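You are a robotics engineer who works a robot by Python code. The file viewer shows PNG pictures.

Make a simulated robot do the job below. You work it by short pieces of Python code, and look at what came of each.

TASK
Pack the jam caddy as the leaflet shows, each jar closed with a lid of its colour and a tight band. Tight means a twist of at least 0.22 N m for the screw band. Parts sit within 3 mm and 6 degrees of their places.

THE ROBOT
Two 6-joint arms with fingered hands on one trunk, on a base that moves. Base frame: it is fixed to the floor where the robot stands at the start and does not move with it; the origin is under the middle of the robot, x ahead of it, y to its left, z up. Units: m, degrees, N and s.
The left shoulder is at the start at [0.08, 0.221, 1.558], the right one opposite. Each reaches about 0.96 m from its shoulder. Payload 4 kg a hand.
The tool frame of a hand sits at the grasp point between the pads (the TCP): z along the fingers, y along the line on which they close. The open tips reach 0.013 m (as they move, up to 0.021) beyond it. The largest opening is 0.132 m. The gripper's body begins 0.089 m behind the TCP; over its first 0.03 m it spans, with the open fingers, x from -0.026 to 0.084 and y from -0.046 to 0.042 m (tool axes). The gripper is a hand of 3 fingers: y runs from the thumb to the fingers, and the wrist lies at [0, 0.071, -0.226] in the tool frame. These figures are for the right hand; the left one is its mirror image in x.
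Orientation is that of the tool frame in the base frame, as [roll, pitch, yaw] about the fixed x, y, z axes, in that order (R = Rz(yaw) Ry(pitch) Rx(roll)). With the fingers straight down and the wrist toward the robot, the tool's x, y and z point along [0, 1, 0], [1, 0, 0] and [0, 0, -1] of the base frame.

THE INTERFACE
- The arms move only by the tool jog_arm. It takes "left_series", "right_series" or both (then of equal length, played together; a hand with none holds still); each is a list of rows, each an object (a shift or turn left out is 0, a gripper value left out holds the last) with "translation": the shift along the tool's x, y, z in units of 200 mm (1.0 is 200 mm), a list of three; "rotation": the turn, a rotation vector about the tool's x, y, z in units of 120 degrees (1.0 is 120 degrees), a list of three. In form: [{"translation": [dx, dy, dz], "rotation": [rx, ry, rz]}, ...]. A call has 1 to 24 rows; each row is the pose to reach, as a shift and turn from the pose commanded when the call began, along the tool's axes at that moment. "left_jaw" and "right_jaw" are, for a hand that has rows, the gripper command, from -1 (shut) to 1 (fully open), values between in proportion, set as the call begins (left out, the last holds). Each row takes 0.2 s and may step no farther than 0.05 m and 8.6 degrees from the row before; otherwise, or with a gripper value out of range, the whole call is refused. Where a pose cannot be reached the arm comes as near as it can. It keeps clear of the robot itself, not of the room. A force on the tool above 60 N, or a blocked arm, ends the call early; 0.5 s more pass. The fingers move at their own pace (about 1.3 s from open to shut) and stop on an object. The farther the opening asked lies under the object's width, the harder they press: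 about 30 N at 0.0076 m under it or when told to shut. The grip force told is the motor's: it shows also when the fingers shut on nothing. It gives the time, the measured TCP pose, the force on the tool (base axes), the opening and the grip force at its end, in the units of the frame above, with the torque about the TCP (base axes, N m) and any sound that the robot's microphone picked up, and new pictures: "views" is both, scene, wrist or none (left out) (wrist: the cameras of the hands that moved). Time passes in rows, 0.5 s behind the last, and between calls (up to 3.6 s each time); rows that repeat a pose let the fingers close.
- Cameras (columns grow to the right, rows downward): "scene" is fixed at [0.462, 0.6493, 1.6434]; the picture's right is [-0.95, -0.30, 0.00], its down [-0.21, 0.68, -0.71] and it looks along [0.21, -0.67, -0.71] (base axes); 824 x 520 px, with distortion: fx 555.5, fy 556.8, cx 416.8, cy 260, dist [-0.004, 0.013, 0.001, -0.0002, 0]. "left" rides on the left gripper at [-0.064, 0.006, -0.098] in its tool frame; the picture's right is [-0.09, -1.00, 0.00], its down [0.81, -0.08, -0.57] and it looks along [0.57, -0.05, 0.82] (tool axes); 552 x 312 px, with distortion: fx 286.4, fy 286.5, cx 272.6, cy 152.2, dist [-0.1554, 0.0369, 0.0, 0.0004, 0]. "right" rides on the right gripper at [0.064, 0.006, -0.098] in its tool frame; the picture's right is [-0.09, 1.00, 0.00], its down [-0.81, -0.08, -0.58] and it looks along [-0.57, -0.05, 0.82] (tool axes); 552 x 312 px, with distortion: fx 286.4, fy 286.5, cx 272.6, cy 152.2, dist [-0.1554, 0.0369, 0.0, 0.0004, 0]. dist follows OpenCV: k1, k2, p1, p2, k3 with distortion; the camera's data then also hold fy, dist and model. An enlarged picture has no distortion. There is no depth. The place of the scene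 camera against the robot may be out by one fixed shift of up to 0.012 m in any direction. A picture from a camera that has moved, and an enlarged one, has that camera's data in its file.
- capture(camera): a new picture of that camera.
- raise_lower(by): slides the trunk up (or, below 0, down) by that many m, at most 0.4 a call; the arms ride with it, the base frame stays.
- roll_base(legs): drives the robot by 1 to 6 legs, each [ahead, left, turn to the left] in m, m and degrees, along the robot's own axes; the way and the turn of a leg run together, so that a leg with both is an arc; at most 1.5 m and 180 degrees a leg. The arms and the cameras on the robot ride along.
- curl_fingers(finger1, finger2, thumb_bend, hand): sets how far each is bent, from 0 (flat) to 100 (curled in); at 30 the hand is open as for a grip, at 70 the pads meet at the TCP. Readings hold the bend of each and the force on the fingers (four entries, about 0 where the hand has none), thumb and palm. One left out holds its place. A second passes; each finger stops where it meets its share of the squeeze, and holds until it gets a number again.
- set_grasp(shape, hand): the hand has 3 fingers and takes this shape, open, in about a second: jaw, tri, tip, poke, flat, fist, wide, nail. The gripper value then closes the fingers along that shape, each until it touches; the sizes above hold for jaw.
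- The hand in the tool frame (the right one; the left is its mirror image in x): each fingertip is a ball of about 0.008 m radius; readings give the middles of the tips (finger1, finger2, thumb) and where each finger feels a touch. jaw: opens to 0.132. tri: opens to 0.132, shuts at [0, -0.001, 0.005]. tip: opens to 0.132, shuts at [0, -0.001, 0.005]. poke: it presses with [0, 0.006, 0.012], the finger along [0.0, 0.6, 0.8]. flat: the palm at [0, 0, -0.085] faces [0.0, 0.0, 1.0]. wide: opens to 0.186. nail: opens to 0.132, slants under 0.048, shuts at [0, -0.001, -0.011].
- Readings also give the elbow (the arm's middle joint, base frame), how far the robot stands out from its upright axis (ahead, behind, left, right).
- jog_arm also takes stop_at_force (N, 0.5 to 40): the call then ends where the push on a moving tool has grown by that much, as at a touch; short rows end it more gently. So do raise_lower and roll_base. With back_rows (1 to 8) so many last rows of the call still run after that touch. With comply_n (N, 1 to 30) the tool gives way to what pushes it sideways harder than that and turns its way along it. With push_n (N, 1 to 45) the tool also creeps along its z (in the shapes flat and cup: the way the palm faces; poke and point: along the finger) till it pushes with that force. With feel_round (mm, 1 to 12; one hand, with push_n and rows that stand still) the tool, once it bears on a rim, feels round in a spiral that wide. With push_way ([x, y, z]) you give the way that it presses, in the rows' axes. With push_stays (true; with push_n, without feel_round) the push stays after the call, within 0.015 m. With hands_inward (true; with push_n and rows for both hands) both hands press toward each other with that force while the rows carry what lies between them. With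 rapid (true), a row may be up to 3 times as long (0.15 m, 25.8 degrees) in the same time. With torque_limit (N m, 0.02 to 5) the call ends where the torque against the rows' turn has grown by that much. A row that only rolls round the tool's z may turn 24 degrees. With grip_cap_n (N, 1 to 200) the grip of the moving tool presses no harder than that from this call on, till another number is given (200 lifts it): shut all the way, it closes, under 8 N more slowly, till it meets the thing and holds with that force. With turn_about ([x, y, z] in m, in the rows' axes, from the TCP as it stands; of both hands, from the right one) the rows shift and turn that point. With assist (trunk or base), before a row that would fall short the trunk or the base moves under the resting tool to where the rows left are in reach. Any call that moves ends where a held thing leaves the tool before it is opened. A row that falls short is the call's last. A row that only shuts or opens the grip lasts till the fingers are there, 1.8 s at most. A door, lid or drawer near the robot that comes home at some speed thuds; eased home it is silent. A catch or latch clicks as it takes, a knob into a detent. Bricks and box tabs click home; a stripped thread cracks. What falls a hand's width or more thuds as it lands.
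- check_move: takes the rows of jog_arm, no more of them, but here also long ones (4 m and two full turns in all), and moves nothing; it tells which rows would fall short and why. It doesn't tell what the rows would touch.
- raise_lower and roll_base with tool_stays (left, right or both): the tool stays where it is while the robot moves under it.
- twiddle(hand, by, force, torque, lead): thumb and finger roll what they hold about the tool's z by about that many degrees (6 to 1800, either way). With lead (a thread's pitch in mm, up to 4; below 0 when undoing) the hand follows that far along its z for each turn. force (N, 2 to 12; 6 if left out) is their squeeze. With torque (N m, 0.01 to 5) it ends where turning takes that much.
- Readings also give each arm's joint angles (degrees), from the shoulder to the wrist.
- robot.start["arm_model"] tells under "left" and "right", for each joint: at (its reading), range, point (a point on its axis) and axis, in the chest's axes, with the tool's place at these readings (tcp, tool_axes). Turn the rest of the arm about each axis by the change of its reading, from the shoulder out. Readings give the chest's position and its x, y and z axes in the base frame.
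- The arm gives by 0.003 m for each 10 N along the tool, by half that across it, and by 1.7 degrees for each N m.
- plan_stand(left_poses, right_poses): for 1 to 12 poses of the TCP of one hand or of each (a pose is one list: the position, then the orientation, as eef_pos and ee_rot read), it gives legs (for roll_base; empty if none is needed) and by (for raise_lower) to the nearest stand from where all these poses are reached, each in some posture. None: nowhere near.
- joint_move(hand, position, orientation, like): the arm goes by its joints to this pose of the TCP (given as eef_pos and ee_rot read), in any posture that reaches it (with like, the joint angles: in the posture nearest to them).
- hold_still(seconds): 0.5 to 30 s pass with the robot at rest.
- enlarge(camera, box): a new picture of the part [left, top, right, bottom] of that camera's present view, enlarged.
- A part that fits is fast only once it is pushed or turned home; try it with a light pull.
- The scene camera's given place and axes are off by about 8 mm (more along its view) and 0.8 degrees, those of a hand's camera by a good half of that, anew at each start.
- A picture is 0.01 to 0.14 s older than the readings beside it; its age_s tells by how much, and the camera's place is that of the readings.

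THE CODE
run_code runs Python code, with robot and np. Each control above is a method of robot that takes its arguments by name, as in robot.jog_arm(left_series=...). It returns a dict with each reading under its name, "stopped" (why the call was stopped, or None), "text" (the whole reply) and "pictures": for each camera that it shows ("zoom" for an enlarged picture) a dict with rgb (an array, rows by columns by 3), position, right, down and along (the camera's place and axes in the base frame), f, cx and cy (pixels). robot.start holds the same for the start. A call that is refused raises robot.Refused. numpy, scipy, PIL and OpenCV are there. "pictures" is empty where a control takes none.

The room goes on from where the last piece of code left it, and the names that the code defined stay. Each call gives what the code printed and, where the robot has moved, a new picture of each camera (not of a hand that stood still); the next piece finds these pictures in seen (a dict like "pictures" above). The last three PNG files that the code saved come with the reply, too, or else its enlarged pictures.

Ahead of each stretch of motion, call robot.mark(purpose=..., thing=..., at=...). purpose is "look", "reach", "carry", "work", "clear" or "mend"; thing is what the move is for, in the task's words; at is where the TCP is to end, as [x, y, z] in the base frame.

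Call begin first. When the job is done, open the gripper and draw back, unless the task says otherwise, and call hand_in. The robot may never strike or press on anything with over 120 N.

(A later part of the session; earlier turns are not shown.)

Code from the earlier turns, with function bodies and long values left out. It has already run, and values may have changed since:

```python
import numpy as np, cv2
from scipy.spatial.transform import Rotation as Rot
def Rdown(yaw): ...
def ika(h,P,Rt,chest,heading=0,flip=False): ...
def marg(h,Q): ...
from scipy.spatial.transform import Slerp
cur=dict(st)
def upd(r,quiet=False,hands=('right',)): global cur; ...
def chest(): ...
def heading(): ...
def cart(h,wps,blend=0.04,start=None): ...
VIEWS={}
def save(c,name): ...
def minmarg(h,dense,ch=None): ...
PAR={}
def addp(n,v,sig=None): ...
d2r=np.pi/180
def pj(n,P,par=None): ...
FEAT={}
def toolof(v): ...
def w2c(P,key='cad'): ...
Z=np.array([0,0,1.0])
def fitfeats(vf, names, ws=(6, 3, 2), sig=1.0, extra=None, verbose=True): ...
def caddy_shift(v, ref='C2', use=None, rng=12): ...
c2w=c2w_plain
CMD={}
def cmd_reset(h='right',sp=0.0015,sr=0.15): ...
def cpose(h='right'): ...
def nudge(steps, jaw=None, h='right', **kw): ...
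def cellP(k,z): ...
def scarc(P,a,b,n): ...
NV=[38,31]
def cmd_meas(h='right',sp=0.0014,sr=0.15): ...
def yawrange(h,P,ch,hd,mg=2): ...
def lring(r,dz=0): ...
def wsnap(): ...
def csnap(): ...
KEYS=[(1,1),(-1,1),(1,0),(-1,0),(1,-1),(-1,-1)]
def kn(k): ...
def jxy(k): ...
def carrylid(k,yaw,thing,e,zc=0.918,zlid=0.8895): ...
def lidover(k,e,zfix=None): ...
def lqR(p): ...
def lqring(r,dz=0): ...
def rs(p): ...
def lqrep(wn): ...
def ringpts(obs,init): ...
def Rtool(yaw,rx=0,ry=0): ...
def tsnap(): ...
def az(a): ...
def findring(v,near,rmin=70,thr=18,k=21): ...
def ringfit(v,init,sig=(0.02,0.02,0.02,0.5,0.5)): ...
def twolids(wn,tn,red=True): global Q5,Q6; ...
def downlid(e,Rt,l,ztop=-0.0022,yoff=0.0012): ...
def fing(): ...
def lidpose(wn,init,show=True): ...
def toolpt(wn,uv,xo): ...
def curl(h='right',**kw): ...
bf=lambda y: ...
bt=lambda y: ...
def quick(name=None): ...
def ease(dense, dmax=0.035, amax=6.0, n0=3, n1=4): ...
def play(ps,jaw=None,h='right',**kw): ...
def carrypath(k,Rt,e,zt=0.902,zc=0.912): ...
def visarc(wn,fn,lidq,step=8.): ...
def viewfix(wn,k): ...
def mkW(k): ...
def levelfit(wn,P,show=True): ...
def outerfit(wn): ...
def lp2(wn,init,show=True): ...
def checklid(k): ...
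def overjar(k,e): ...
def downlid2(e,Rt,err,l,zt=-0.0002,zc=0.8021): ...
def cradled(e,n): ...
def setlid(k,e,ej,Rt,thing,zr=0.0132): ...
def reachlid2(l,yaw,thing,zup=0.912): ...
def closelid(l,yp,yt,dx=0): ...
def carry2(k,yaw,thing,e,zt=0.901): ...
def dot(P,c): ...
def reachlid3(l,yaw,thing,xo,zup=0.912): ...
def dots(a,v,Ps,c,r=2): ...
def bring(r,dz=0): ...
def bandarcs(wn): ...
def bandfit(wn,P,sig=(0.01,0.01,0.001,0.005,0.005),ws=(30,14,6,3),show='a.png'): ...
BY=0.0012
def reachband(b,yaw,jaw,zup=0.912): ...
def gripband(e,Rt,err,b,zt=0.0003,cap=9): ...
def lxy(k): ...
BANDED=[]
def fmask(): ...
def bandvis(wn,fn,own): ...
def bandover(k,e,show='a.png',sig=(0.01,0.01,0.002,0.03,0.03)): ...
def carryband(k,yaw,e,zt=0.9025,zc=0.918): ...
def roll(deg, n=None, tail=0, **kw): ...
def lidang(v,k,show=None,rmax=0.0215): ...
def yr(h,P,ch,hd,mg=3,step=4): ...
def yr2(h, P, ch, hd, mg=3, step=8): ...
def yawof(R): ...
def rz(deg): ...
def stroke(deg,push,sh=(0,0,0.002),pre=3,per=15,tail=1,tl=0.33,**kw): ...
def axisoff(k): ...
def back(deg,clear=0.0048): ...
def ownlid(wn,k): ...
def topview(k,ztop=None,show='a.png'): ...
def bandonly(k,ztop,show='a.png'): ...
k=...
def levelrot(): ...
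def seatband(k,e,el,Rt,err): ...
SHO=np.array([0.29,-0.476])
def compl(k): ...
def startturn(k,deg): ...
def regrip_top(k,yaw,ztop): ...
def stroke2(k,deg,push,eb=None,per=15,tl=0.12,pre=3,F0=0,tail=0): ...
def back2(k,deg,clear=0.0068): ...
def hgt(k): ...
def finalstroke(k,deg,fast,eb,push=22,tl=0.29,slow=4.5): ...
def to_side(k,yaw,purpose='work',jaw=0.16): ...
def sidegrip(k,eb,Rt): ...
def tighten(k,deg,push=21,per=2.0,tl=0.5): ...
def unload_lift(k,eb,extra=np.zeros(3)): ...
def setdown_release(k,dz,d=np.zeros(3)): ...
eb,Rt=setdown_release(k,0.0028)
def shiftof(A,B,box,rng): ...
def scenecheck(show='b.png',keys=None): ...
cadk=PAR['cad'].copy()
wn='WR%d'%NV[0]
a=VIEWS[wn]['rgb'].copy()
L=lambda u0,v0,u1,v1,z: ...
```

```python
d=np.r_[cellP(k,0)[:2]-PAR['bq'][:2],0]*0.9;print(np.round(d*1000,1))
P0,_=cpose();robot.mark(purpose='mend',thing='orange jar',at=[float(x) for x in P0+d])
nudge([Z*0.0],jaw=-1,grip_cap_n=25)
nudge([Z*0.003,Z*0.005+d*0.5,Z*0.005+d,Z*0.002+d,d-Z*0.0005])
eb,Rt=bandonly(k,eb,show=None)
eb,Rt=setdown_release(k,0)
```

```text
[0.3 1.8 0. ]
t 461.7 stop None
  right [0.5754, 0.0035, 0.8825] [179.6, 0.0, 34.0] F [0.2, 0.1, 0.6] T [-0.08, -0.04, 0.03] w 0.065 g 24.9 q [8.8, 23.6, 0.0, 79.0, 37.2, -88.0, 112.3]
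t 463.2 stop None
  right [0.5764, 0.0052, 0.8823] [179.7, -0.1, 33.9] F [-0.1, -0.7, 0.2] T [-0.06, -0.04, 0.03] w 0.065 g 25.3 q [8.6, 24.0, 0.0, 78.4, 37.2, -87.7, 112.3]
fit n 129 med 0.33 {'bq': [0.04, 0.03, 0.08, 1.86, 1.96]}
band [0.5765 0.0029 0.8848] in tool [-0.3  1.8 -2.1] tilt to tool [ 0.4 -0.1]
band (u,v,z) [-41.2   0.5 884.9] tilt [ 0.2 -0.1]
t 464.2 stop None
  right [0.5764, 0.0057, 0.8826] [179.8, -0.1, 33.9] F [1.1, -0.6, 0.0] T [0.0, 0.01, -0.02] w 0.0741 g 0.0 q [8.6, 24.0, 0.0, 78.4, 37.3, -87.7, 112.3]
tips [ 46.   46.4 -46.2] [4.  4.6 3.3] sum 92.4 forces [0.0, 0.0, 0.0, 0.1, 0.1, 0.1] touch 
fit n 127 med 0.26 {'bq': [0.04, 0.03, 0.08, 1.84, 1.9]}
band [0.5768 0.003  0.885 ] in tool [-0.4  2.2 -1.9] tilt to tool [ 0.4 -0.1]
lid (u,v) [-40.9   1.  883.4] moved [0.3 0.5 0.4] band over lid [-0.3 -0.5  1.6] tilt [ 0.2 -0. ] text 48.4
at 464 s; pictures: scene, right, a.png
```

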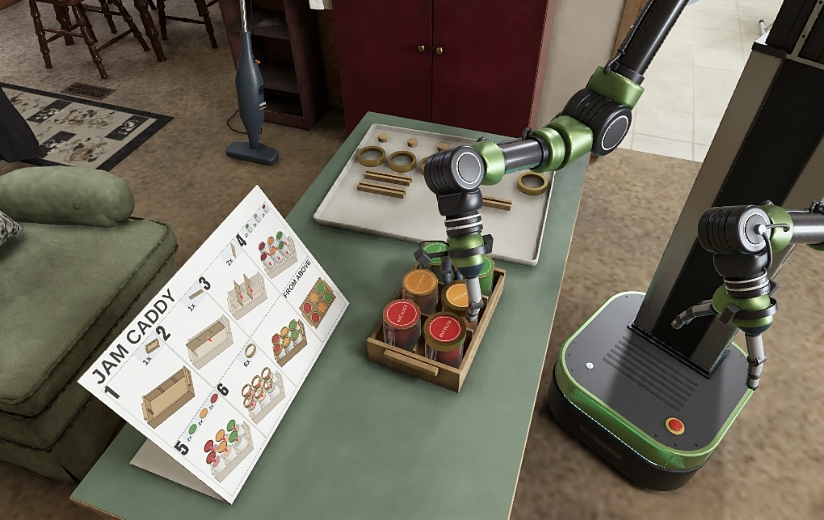

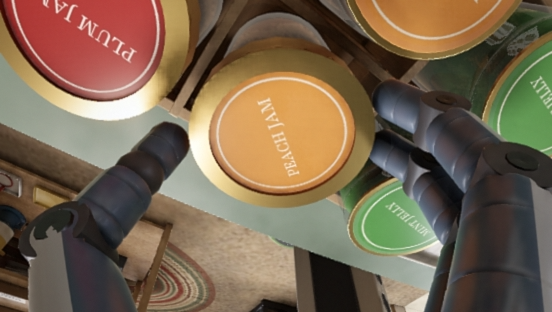

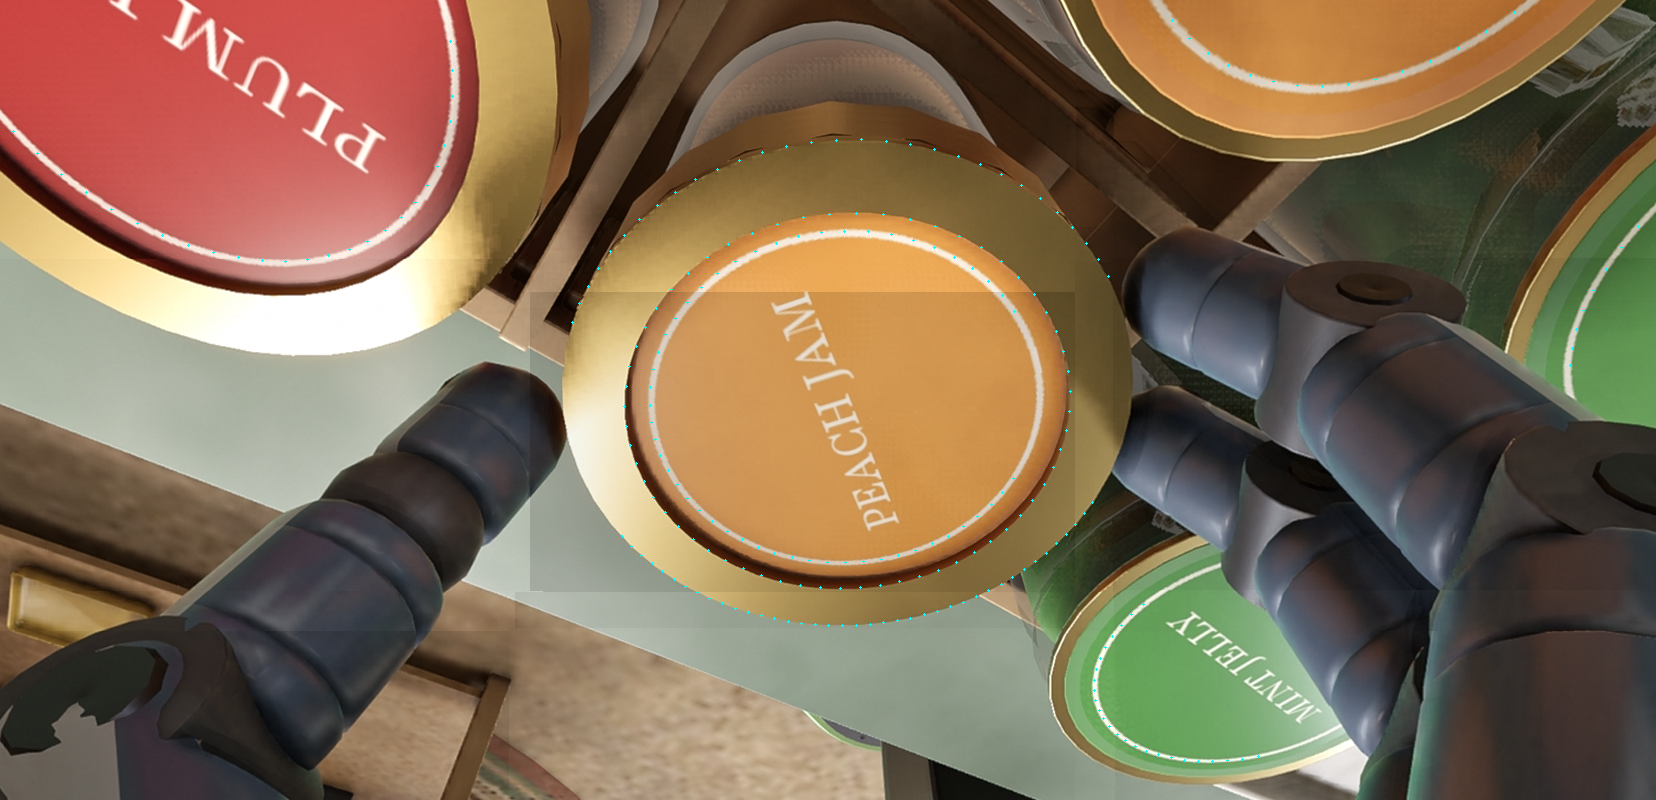

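```python
BANDED.append(k)
def branch(k,dz,zs=(0.895,0.909),mg=3.0):
    ch=chest()+Z*dz;ok=lambda y:all((lambda Q:Q is not None and marg('right',Q)>mg and Q[3]>18)(ika('right',np.r_[lxy(k),z],Rdown(y),ch,heading())[0]) for z in zs)
    if not ok(40): return None
    lo=hi=40
    while ok(lo-2) and lo>-60: lo-=2
    while ok(hi+2) and hi<330: hi+=2
    return lo,hi,hi-lo
for k2 in ((-1,-1),(1,1),(1,0),(1,-1)):
    print(k2,{dz:branch(k2,dz) for dz in (-0.12,-0.09,-0.06,-0.03,0,0.03,0.06,0.09,0.12,0.15,0.18)})
for b in ('b6','b3','b2','b1'):
    print(b,{dz:[r for r in yawrange('right',np.r_[PAR[b],0.803],chest()+Z*dz,heading()) if r[0]<-30<r[1] or r[0]<-45<r[1]] for dz in (-0.09,0,0.06,0.09,0.12)})
```

```text
(-1, -1) {-0.12: None, -0.09: (-22, 40, 62), -0.06: (-22, 46, 68), -0.03: (-24, 52, 76), 0: (-24, 58, 82), 0.03: (-24, 64, 88), 0.06: (-24, 72, 96), 0.09: (-26, 80, 106), 0.12: (-26, 90, 116), 0.15: (-26, 108, 134), 0.18: (-28, 138, 166)}
(1, 1) {-0.12: (-22, 84, 106), -0.09: (-24, 76, 100), -0.06: (-24, 68, 92), -0.03: (-24, 60, 84), 0: (-24, 50, 74), 0.03: None, 0.06: None, 0.09: None, 0.12: None, 0.15: None, 0.18: None}
(1, 0) {-0.12: (-26, 48, 74), -0.09: (-26, 54, 80), -0.06: (-26, 60, 86), -0.03: (-28, 68, 96), 0: (-28, 78, 106), 0.03: (-28, 98, 126), 0.06: (-28, 82, 110), 0.09: (-30, 66, 96), 0.12: (-30, 50, 80), 0.15: None, 0.18: None}
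(1, -1) {-0.12: None, -0.09: None, -0.06: (-30, 44, 74), -0.03: (-32, 50, 82), 0: (-32, 56, 88), 0.03: (-32, 62, 94), 0.06: (-32, 70, 102), 0.09: (-34, 82, 116), 0.12: (-34, 112, 146), 0.15: (-34, 88, 122), 0.18: (-36, 64, 100)}
b6 {-0.09: [(-82, -6)], 0: [(-84, 14)], 0.06: [(-84, 30)], 0.09: [(-84, 42)], 0.12: [(-84, 60)]}
b3 {-0.09: [(-80, 6)], 0: [(-82, 30)], 0.06: [(-82, 68)], 0.09: [(-82, 178)], 0.12: [(-84, 48)]}
b2 {-0.09: [(-80, 20)], 0: [(-82, 58)], 0.06: [(-82, 14)], 0.09: [(-84, -6)], 0.12: [(-84, -28)]}
b1 {-0.09: [(-80, 16)], 0: [(-82, -22)], 0.06: [], 0.09: [], 0.12: []}
at 464 s; pictures: none, as the robot has not moved
```

```python
def trunk(by):
    r=upd(robot.raise_lower(by=float(by)));CMD['right'][0]=CMD['right'][0]+Z*by;CMD['right'][2]=CMD['right'][2]+np.diag([0.001**2]*3+[(0.1*d2r)**2]*3);cmd_meas();print('chest',chest());return r
def compl(k):
    v=lxy(k)-SHO;r=np.linalg.norm(v);h=chest()[2]-0.887;return np.r_[v/r*0.65*r*h,0.3+0.63*r*r]*0.001
def reachband2(b,yaw,jaw,by,zup=0.914):
    Rt=Rdown(yaw);Pt=np.r_[PAR[b],0.8029]-Rt@np.array([0,BY,0.0005])+Z*0.022
    P0,R0=cpose();sl=Slerp([0,1],Rot.from_matrix(np.array([R0,Rt])))
    dense=cart('right',[(np.r_[P0[:2],zup],R0),(Pt-Z*by,Rt)],blend=0.015,start=(P0,R0))
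    m=minmarg('right',dense);print('margin',m);assert m>2
    robot.mark(purpose='reach',thing='screw band',at=[float(x) for x in Pt-Z*0.022])
    play(ease(dense,dmax=0.044,amax=7.5,n0=2,n1=3),jaw=jaw,grip_cap_n=9)
    trunk(by)
    wn=wsnap();e=bandfit(wn,np.r_[PAR[b],0.8029]);err=cpose()[0]-toolof(wn)[0];print('cmd-actual',np.round(err*1000,1));return e,toolof(wn)[1],err
cmd_meas(sp=0.0008,sr=0.08)
print(yawrange('right',np.r_[PAR['b1'],0.945],chest(),heading()))
e,Rt,err=reachband2('b1',-30,0.25,-0.12)
```

```text
[(-180, -100), (-80, 36), (146, 178)]
margin 19.456777058684395
t 469.0 stop None
  right [0.9311, -0.4672, 0.9458] [-179.9, 0.1, -30.0] F [-0.1, -0.3, -0.1] T [0.02, 0.01, -0.01] w 0.0833 g 0.1 q [66.5, 38.1, 0.0, 65.6, 35.8, -85.1, 118.0]
t 470.9 stop None
  right [0.9324, -0.4672, 0.827] [-179.9, 0.1, -29.9] F [0.2, 0.1, -0.1] T [-0.02, 0.02, 0.01] w 0.0833 g 0.1 q [66.5, 38.2, 0.0, 65.6, 35.8, -85.2, 118.0]
chest [ 0.0653 -0.4414  1.2818]
fit n 130 med 0.22 {'bq': [0.04, 0.03, 0.11, 2.24, 2.44]}
band [ 0.9313 -0.4707  0.8033] in tool [ 1.3  3.5 23.6] tilt to tool [-0.  0.]
cmd-actual [-0.1 -0.6 -0.7]
at 471 s; pictures: scene, right, left, a.png
```

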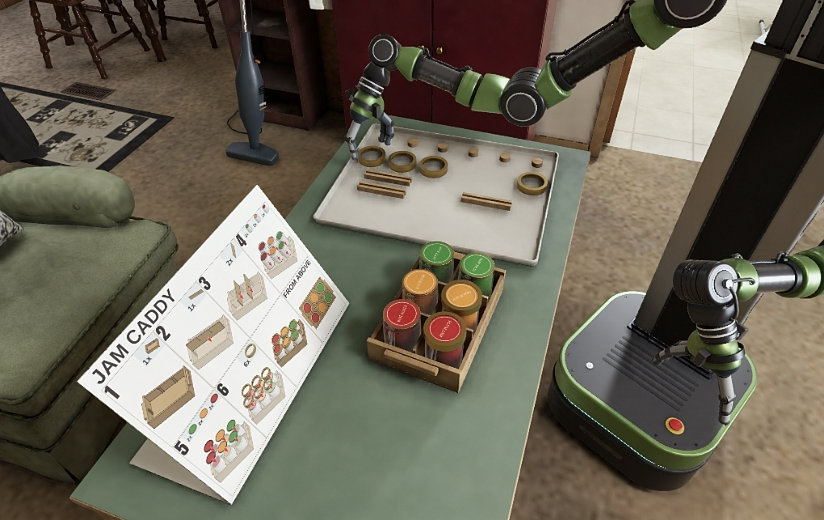

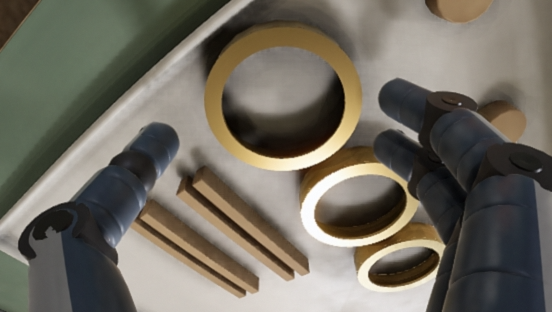

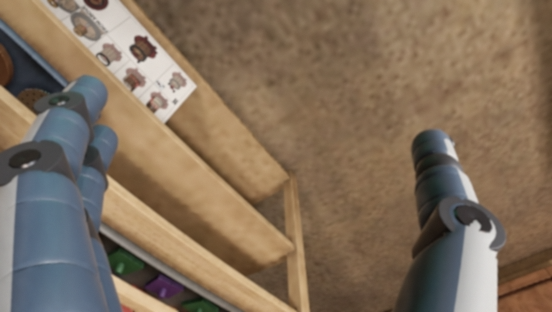

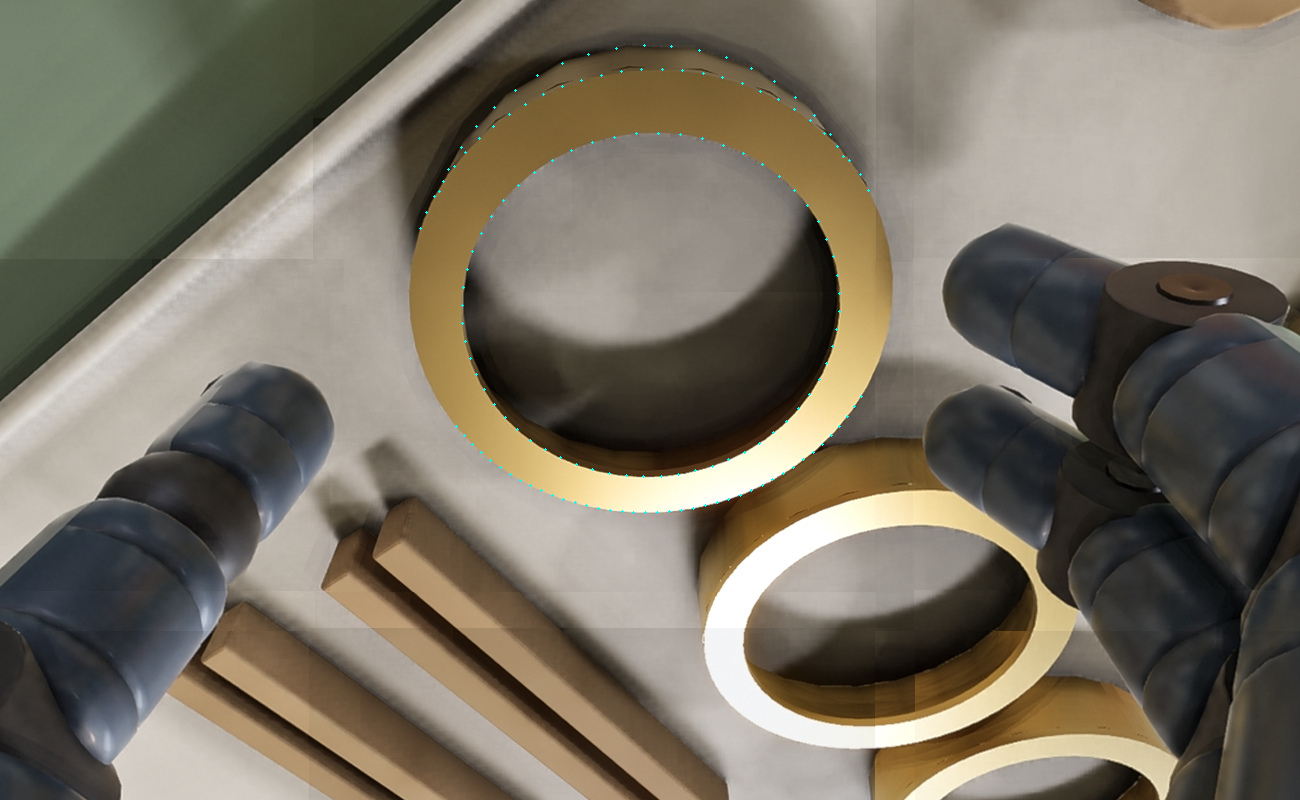

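```python
import inspect
e=gripband(e,Rt,err,'b1');print(e)
```

```text
shift [-0.  -1.4  0. ] 22.8
t 472.6 stop None
  right [0.9325, -0.4675, 0.8046] [-179.9, 0.1, -30.0] F [-0.5, 0.9, -0.4] T [0.02, -0.02, 0.01] w 0.0833 g 0.0 q [66.6, 37.9, 0.0, 62.2, 36.1, -82.3, 115.8]
t 474.2 stop None
  right [0.9323, -0.4677, 0.8044] [-179.9, 0.1, -30.0] F [-0.3, -0.3, 0.0] T [-0.01, -0.01, -0.01] w 0.0662 g 9.1 q [66.6, 37.8, 0.0, 62.3, 36.1, -82.3, 115.8]
tips [ 40.9  39.6 -43.1] [5.4 5.3 4.7] sum 83.4 forces [4.4, 4.6, 0.1, 0.1, 8.9, 0.1] touch [[0.0092, 0.0349, 0.0053], [-0.0101, 0.0347, 0.005], [0.0007, -0.0369, 0.002]]
fit n 129 med 0.25 {'bq': [0.03, 0.03, 0.08, 1.79, 1.94]}
band [ 0.9324 -0.468   0.8047] in tool [ 0.6 -0.  -0.7] tilt to tool [ 1.9 -0.3]
[ 0.0006 -0.     -0.0007]
at 474 s; pictures: scene, right, a.png
```

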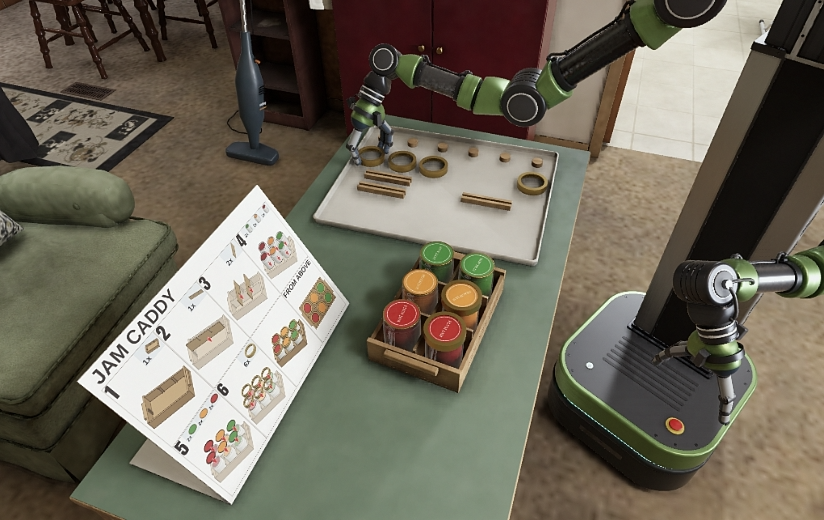

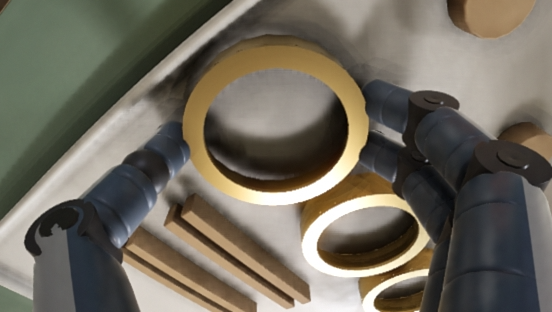

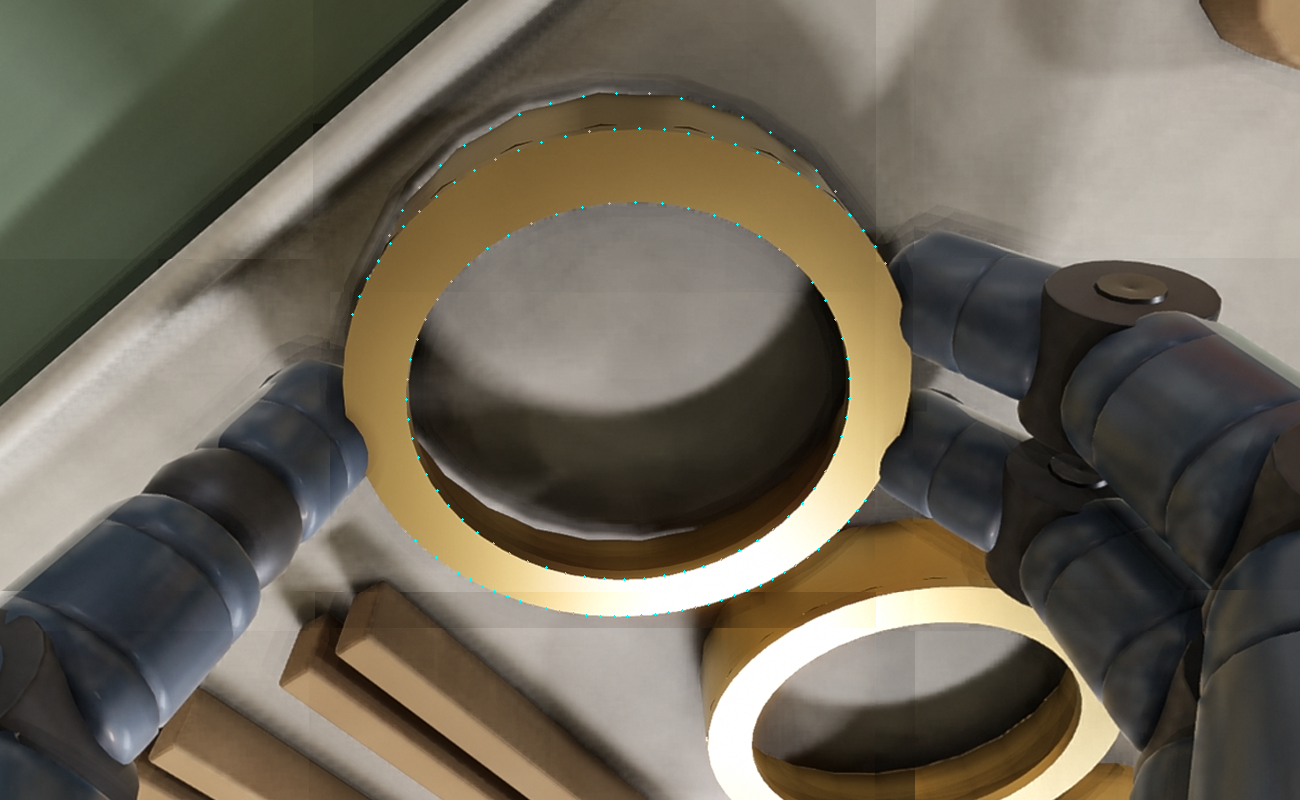

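```python
k=(1,1)
print({a:cur[a] for a in cur if 'elbow' in a})
print(lxy(k),cellP(k,0))
print(branch(k,0))
```

```text
{'left_elbow': [-0.1043, -0.2723, 0.9058], 'right_elbow': [0.5515, -0.5006, 1.0082]}
[0.667  0.0734] [0.6678 0.0753 0.    ]
(-22, 82, 104)
at 474 s; pictures: none, as the robot has not moved
```

```python
for P,y in [([0.93,-0.467,0.85],-30),([0.85,-0.3,0.89],0),([0.76,-0.15,0.918],30),([0.667,0.073,0.918],56),([0.667,0.073,0.885],56),([0.667,0.073,0.885],30),([0.667,0.073,0.897],80),([0.667,0.073,0.897],-20),([0.667,0.073,0.897],10)]:
    Q,el=ika('right',np.array(P),Rdown(y),chest(),heading());print(P,y,np.round(Q),np.round(el,3), 'wrist',np.round(np.array(P)+Rdown(y)@np.array([0,0.071,-0.226]),3))
```

```text
[0.93, -0.467, 0.85] -30 [ 66.  39.   0.  68.  36. -87. 120.] [ 0.557 -0.5    1.015] wrist [ 0.895 -0.528  1.076]
[0.85, -0.3, 0.89] 0 [  51.   34.    0.   82.   40. -104.  115.] [ 0.533 -0.432  0.996] wrist [ 0.85  -0.371  1.116]
[0.76, -0.15, 0.918] 30 [  34.   36.    0.   84.   45. -114.  109.] [ 0.517 -0.359  1.004] wrist [ 0.796 -0.211  1.144]
[0.667, 0.073, 0.918] 56 [  12.   55.    0.   49.   41. -105.   94.] [ 0.505 -0.227  1.099] wrist [0.726 0.033 1.144]
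[0.667, 0.073, 0.885] 56 [  12.   54.    0.   45.   41. -101.   91.] [ 0.504 -0.229  1.094] wrist [0.726 0.033 1.111]
[0.667, 0.073, 0.885] 30 [ 11.  47.   0.  59.  37. -90. 115.] [ 0.485 -0.249  1.053] wrist [0.702 0.012 1.111]
[0.667, 0.073, 0.897] 80 [  11.   65.    0.   25.   36. -109.   67.] [ 0.519 -0.204  1.158] wrist [0.737 0.061 1.123]
[0.667, 0.073, 0.897] -20 [  7.  40.   0.  74.  10. -75. 165.] [ 0.451 -0.26   1.019] wrist [0.643 0.006 1.123]
[0.667, 0.073, 0.897] 10 [ 10.  43.   0.  68.  29. -83. 135.] [ 0.471 -0.257  1.035] wrist [0.679 0.003 1.123]
at 474 s; pictures: none, as the robot has not moved
```

```python
e,el,Rt,err=carryband(k,56,e)
```

```text
margin 6.2887801817845315
t 478.9 stop None
  right [0.6677, 0.0719, 0.9018] [-179.8, 0.2, 56.0] F [0.0, 0.7, 0.0] T [0.01, -0.04, 0.01] w 0.066 g 9.3 q [11.8, 53.6, 0.0, 49.5, 41.4, -104.0, 93.8]
tips [ 40.9  39.6 -43.1] [5.4 5.3 4.7] sum 83.4 forces [4.4, 4.6, 0.0, 0.0, 9.0, 0.1] touch [[0.0086, 0.0348, 0.0045], [-0.0098, 0.0346, 0.0048], [-0.0001, -0.0372, 0.0018]]
fit n 124 med 0.28 {'bq': [0.03, 0.03, 0.08, 2.06, 1.85]}
band [0.6678 0.0728 0.9028] in tool [ 0.8 -0.1 -0.8] tilt to tool [ 2.  -0.5]
fit n 198 med 0.25 {}
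fit n 38 med 0.23 {'wJ11': [0.07, 0.09, 0.13]}
lid in tool [ 0.8 -0.8 20.2] moved [-0. -0.  0.] lid-band [ 0.  -0.7 21.1] band z 0.9034 cmd-actual in tool [ 0.3 -0.4 -0.3]
at 479 s; pictures: scene, right, a.png
```

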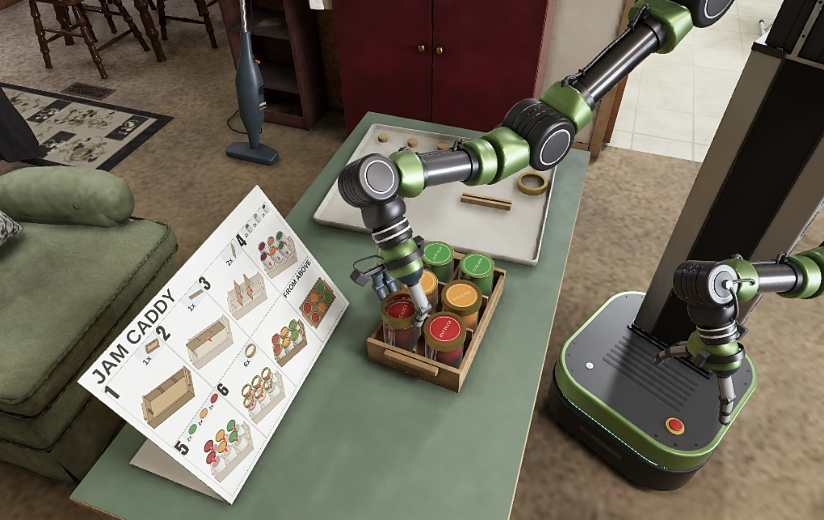

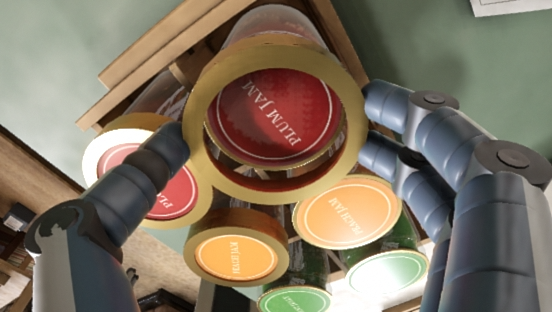

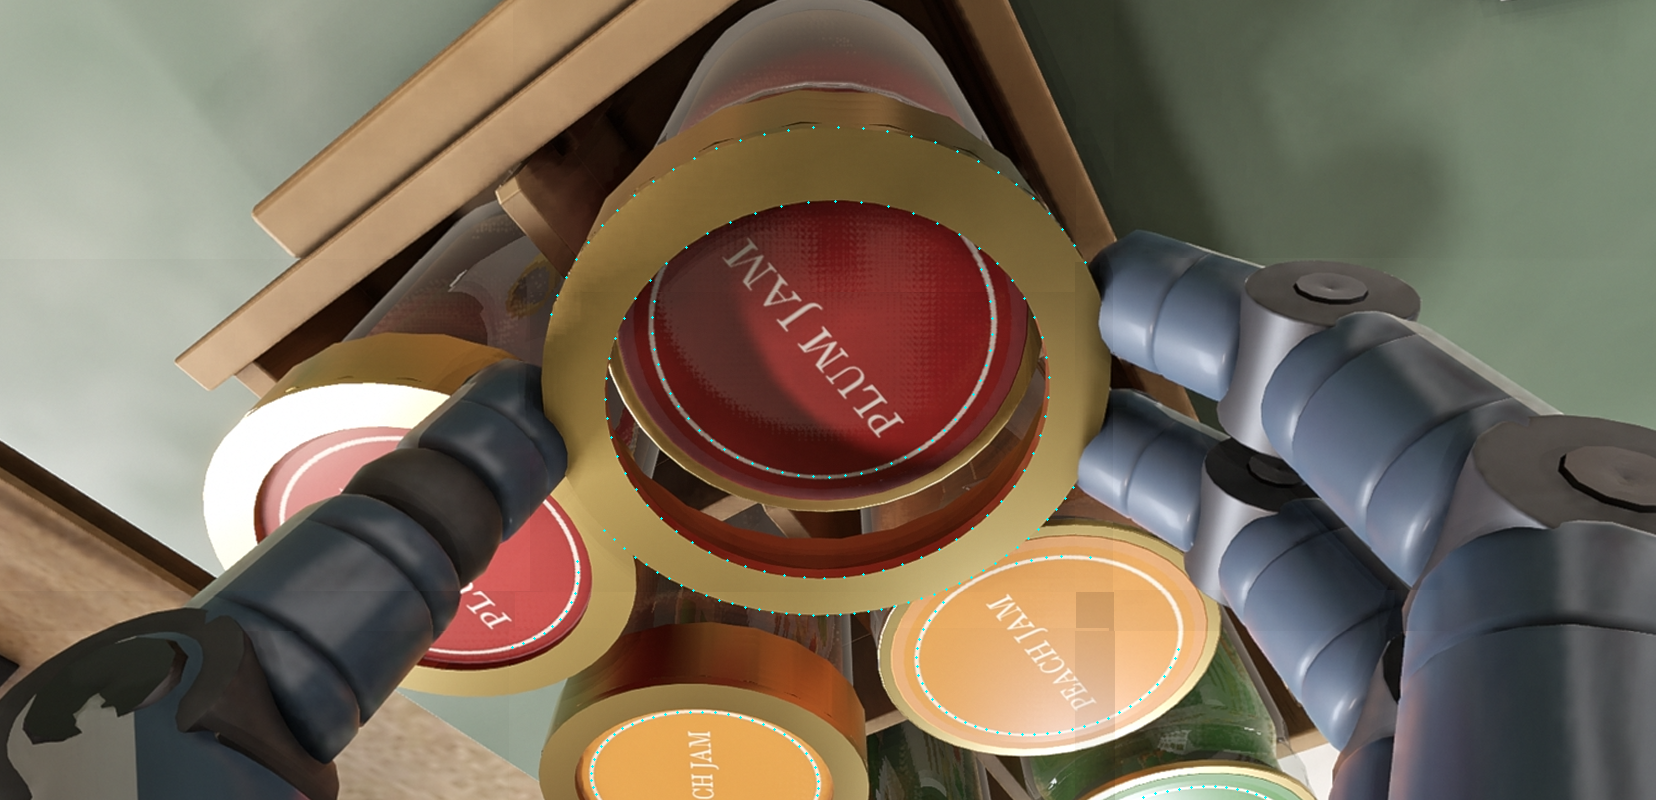

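```python
e,el,Rt,err=seatband(k,e,el,Rt,err)
```

```text
level by [-1.5 -1.6  0. ]
[-0.3  0.1  0. ]
t 480.8 stop stopped in row 7 (right hand): the force on the tool changed by as much as was asked; the commanded pose now lies on the row's line, as far along as the tool got
  right [0.6653, 0.072, 0.89] [177.9, 0.7, 55.9] F [1.8, 0.1, 0.9] T [-0.02, 0.0, -0.01] w 0.0659 g 8.7 q [10.9, 53.4, 0.0, 48.3, 38.8, -102.9, 93.4]
    ["stopped in row 7 (right hand): the force on the tool changed by as much as was asked; the commanded pose now lies on the row's line, as far along as the tool got"]
tips [ 40.9  39.6 -43.1] [5.4 5.3 4.7] sum 83.4 forces [5.2, 5.1, 0.0, 0.0, 9.4, 0.0] touch [[0.01, 0.0353, 0.0052], [-0.0094, 0.0344, 0.0046], [0.0005, -0.0378, 0.0029]]
fit n 128 med 0.27 {'bq': [0.03, 0.03, 0.08, 1.97, 1.84]}
band [0.6658 0.0741 0.8912] in tool [ 1.7 -0.2 -1.1] tilt to tool [ 2.2 -0.7]
fit n 169 med 0.29 {}
fit n 44 med 0.25 {'wJ11': [0.06, 0.06, 0.09]}
lid in tool [ 0.7 -0.7  7.9] moved [-1.  -0.4  0.2] lid-band [-1.  -0.5  9. ] band z 0.8916 cmd-actual in tool [-0.3  0.5  0.1]
at 481 s; pictures: scene, right, a.png
```

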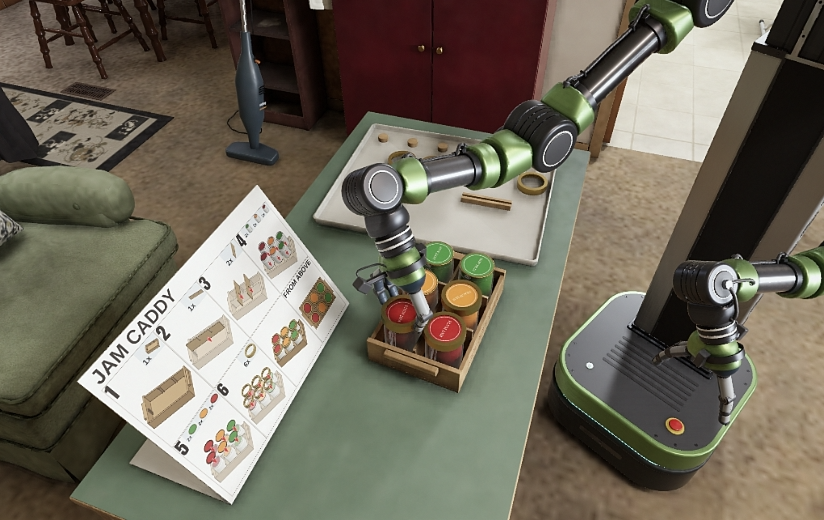

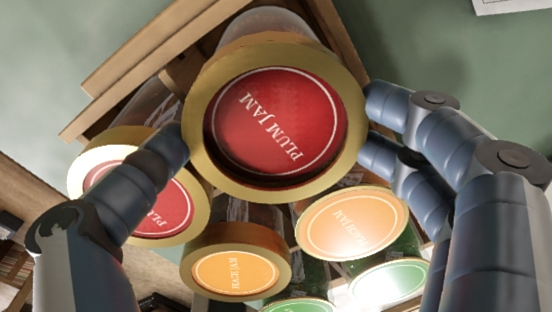

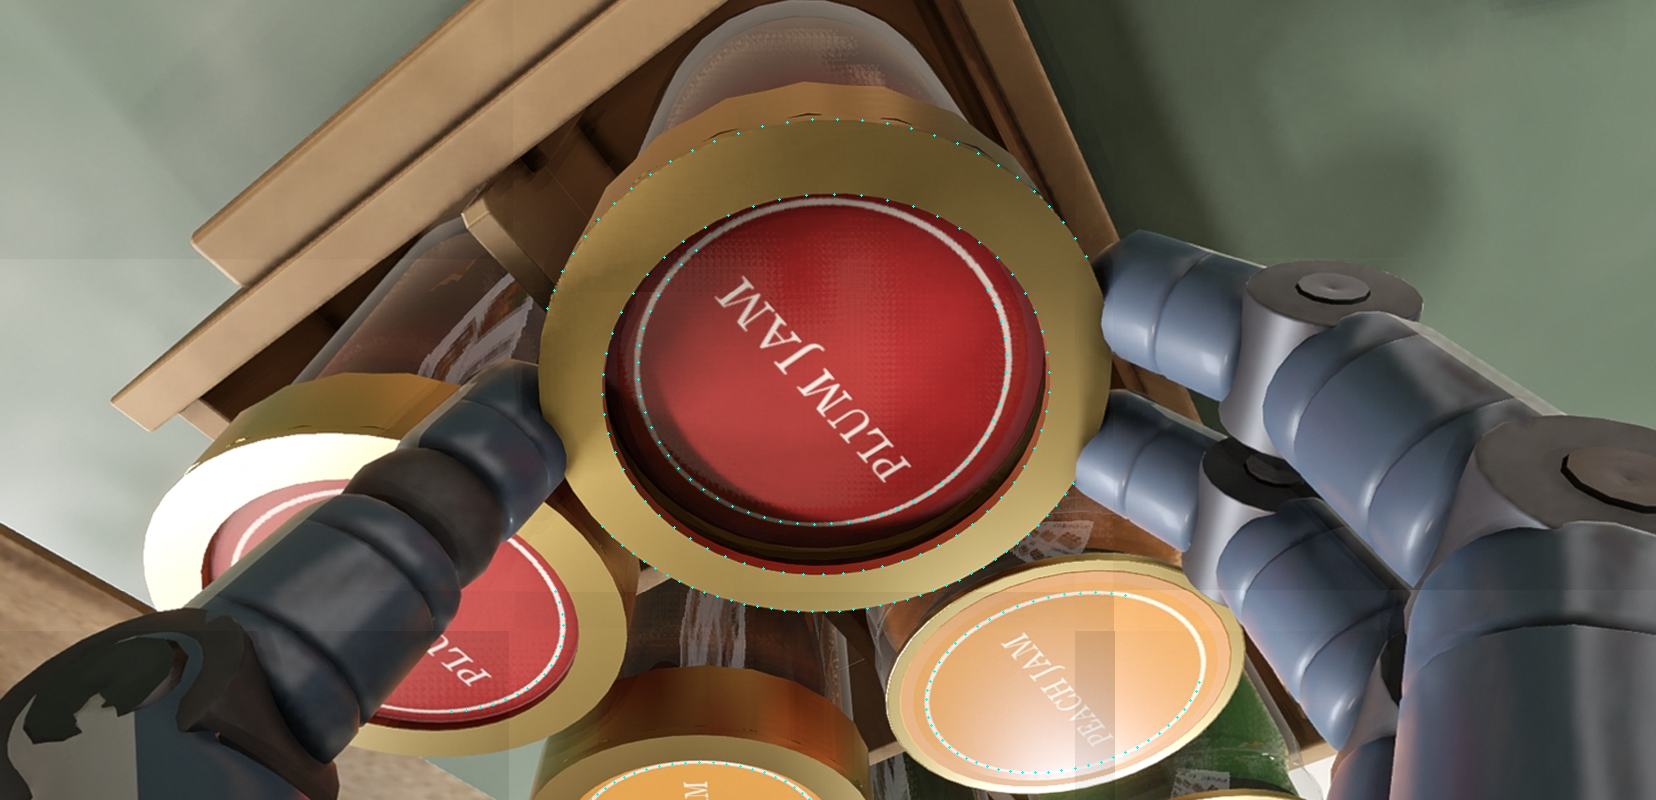

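```python
def startturn(k,deg,d=np.zeros(3)):
    P0,_=cpose();robot.mark(purpose='work',thing='screw band',at=[float(x) for x in P0])
    c=compl(k)*[1,1,0]*-4+d
    n=int(np.ceil(deg/7));r=nudge([(c*min(1,(i+1)/2),rz(-deg*(i+1)/n)) for i in range(n)],push_n=4.5,torque_limit=0.25);return r
print(compl(k))
r=startturn(k,26,np.array([0.0014,0.0008,0]));fing()
e,el,Rt,err=bandover(k,e);print(np.round(w2c(PAR['w'+kn(k)])*1000,1),np.round(w2c(PAR['bq'][:3])*1000,1),np.round(np.degrees(PAR['bq'][3:]),1))
```

```text
[0.0001 0.0001 0.0006]
t 482.1 stop None
  right [0.6657, 0.0729, 0.8901] [178.0, 0.5, 30.1] F [-0.5, 0.0, 3.7] T [-0.05, -0.03, 0.03] w 0.0658 g 8.8 q [10.7, 47.1, 0.0, 60.2, 35.4, -91.7, 116.9]
tips [ 40.9  39.6 -43.1] [5.4 5.3 4.7] sum 83.4 forces [4.8, 4.7, 0.0, 0.0, 9.8, 0.0] touch [[0.0099, 0.0348, 0.0055], [-0.0104, 0.0343, 0.0049], [0.0003, -0.0373, 0.0026]]
fit n 126 med 0.26 {'bq': [0.04, 0.03, 0.08, 1.79, 1.98]}
band [0.6665 0.0741 0.891 ] in tool [ 1.7 -0.4 -1.4] tilt to tool [ 2.1 -0.6]
fit n 204 med 0.49 {}
fit n 60 med 0.2 {'wJ11': [0.04, 0.03, 0.08]}
lid in tool [ 0.8 -0.7  7.1] moved [-0.3  0.3 -0. ] lid-band [-0.9 -0.3  8.5] band z 0.891 cmd-actual in tool [ 0.4  0.2 -0.5]
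[ 39.4  80.2 882.5] [ 40.2  80.8 891. ] [0.2 0. ]
at 482 s; pictures: scene, right, a.png
```

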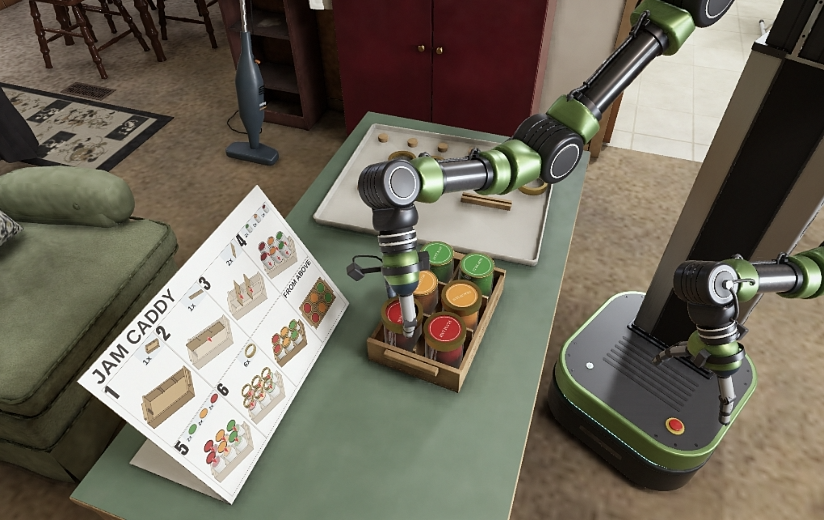

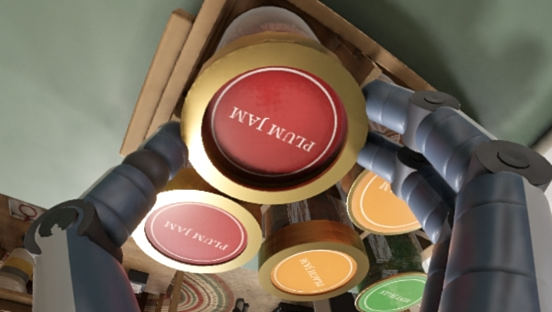

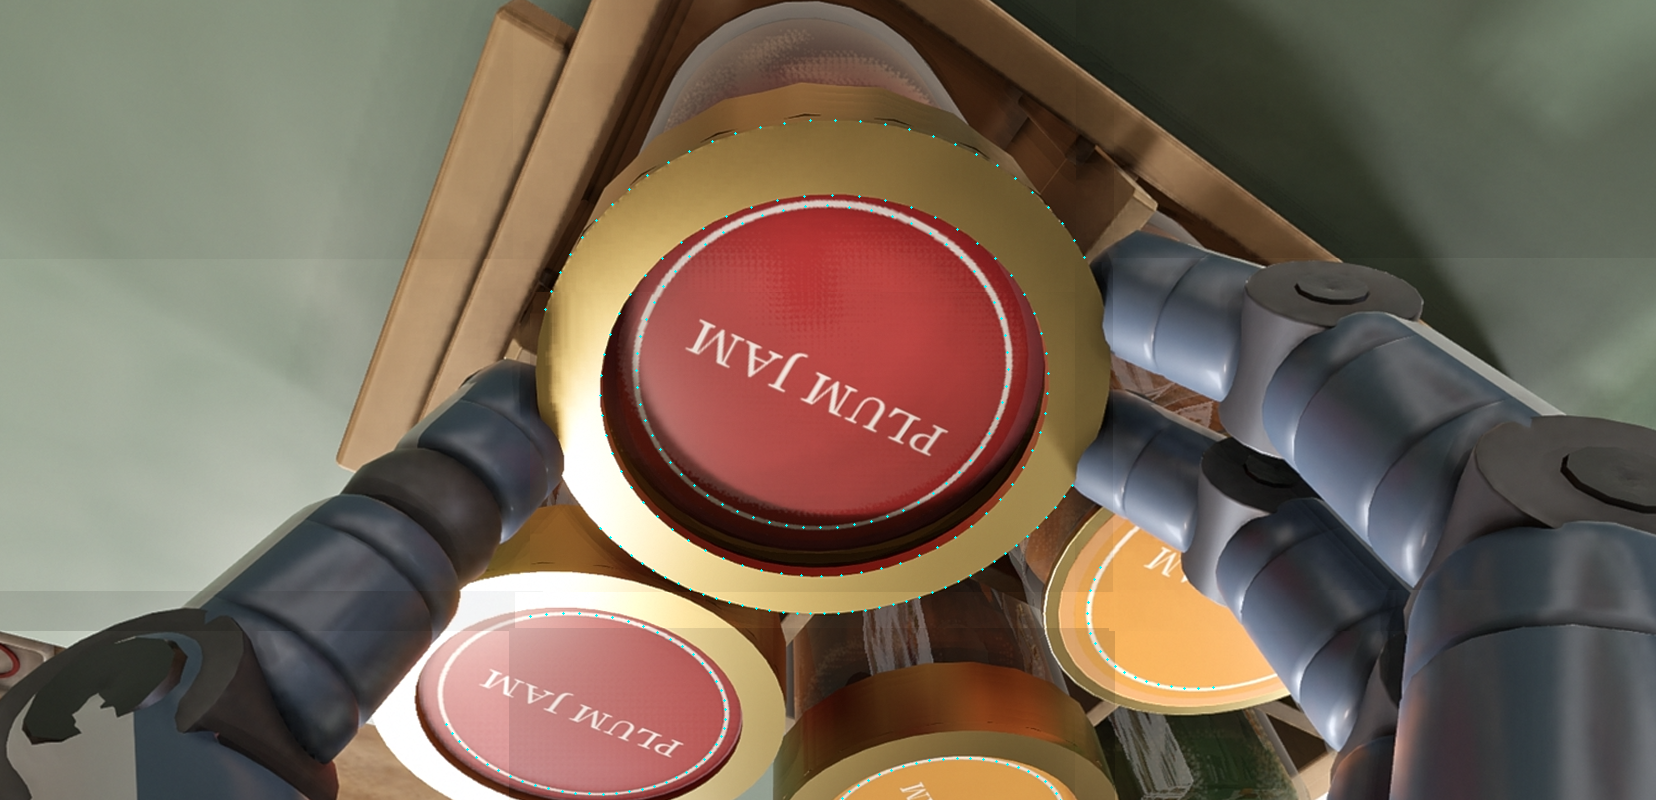

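```python
for y in (86,84,83,-22,-23,-24):
    print(y,[round(marg('right',ika('right',np.r_[lxy(k),z],Rdown(y),chest(),heading())[0]),1) for z in (0.895,0.909)],np.round(ika('right',np.r_[lxy(k),0.9],Rdown(y),chest(),heading())[0]))
r=regrip_top(k,83.5,0.891);fing()
eb,Rt=topview(k,0.891);print(eb,hgt(k))
TOT=26
```

```text
86 [-99, np.float64(3.9)] [  11.   70.    0.   15.   34. -108.   59.]
84 [np.float64(6.9), np.float64(3.5)] [  11.   67.    0.   21.   35. -110.   62.]
83 [np.float64(6.4), np.float64(3.5)] [  11.   66.    0.   23.   35. -110.   64.]
-22 [np.float64(4.9), np.float64(4.6)] [  7.  40.   0.  75.   9. -76. 167.]
-23 [np.float64(3.9), np.float64(3.6)] [  7.  40.   0.  75.   8. -75. 168.]
-24 [np.float64(2.8), np.float64(2.6)] [  7.  40.   0.  75.   8. -75. 169.]
t 483.4 stop None
  right [0.6661, 0.0741, 0.9081] [177.9, 0.6, 34.1] F [-0.8, 0.2, -0.2] T [0.03, 0.0, 0.01] w 0.0722 g 0.0 q [10.8, 48.8, 0.0, 60.2, 36.5, -95.4, 114.7]
t 485.4 stop None
  right [0.6666, 0.0728, 0.9087] [-179.9, 0.0, 83.6] F [0.9, -0.7, 0.6] T [0.02, -0.03, 0.03] w 0.0581 g 0.2 q [10.8, 63.1, 0.0, 31.8, 36.4, -114.2, 66.5]
tips [ 37.2  37.  -38.1] [4.7 5.8 4.7] sum 75.2 forces [0.0, 0.1, 0.0, 0.1, 0.1, 0.1] touch 
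fit n 124 med 0.23 {'bq': [0.03, 0.04, 0.12, 2.93, 2.37]}
band [0.6666 0.0745 0.891 ] in tool [ 2.6  0.2 18.3] tilt to tool [0.  0.4]
lid (u,v) [ 39.8  81.  882.8] moved [0.5 0.7 0.3] band over lid [0.4 0.6 8.2] tilt [-0.2  0.1] text 86.0
[0.0026 0.0002 0.0183] 8.213297236853823
at 485 s; pictures: scene, right, a.png
```

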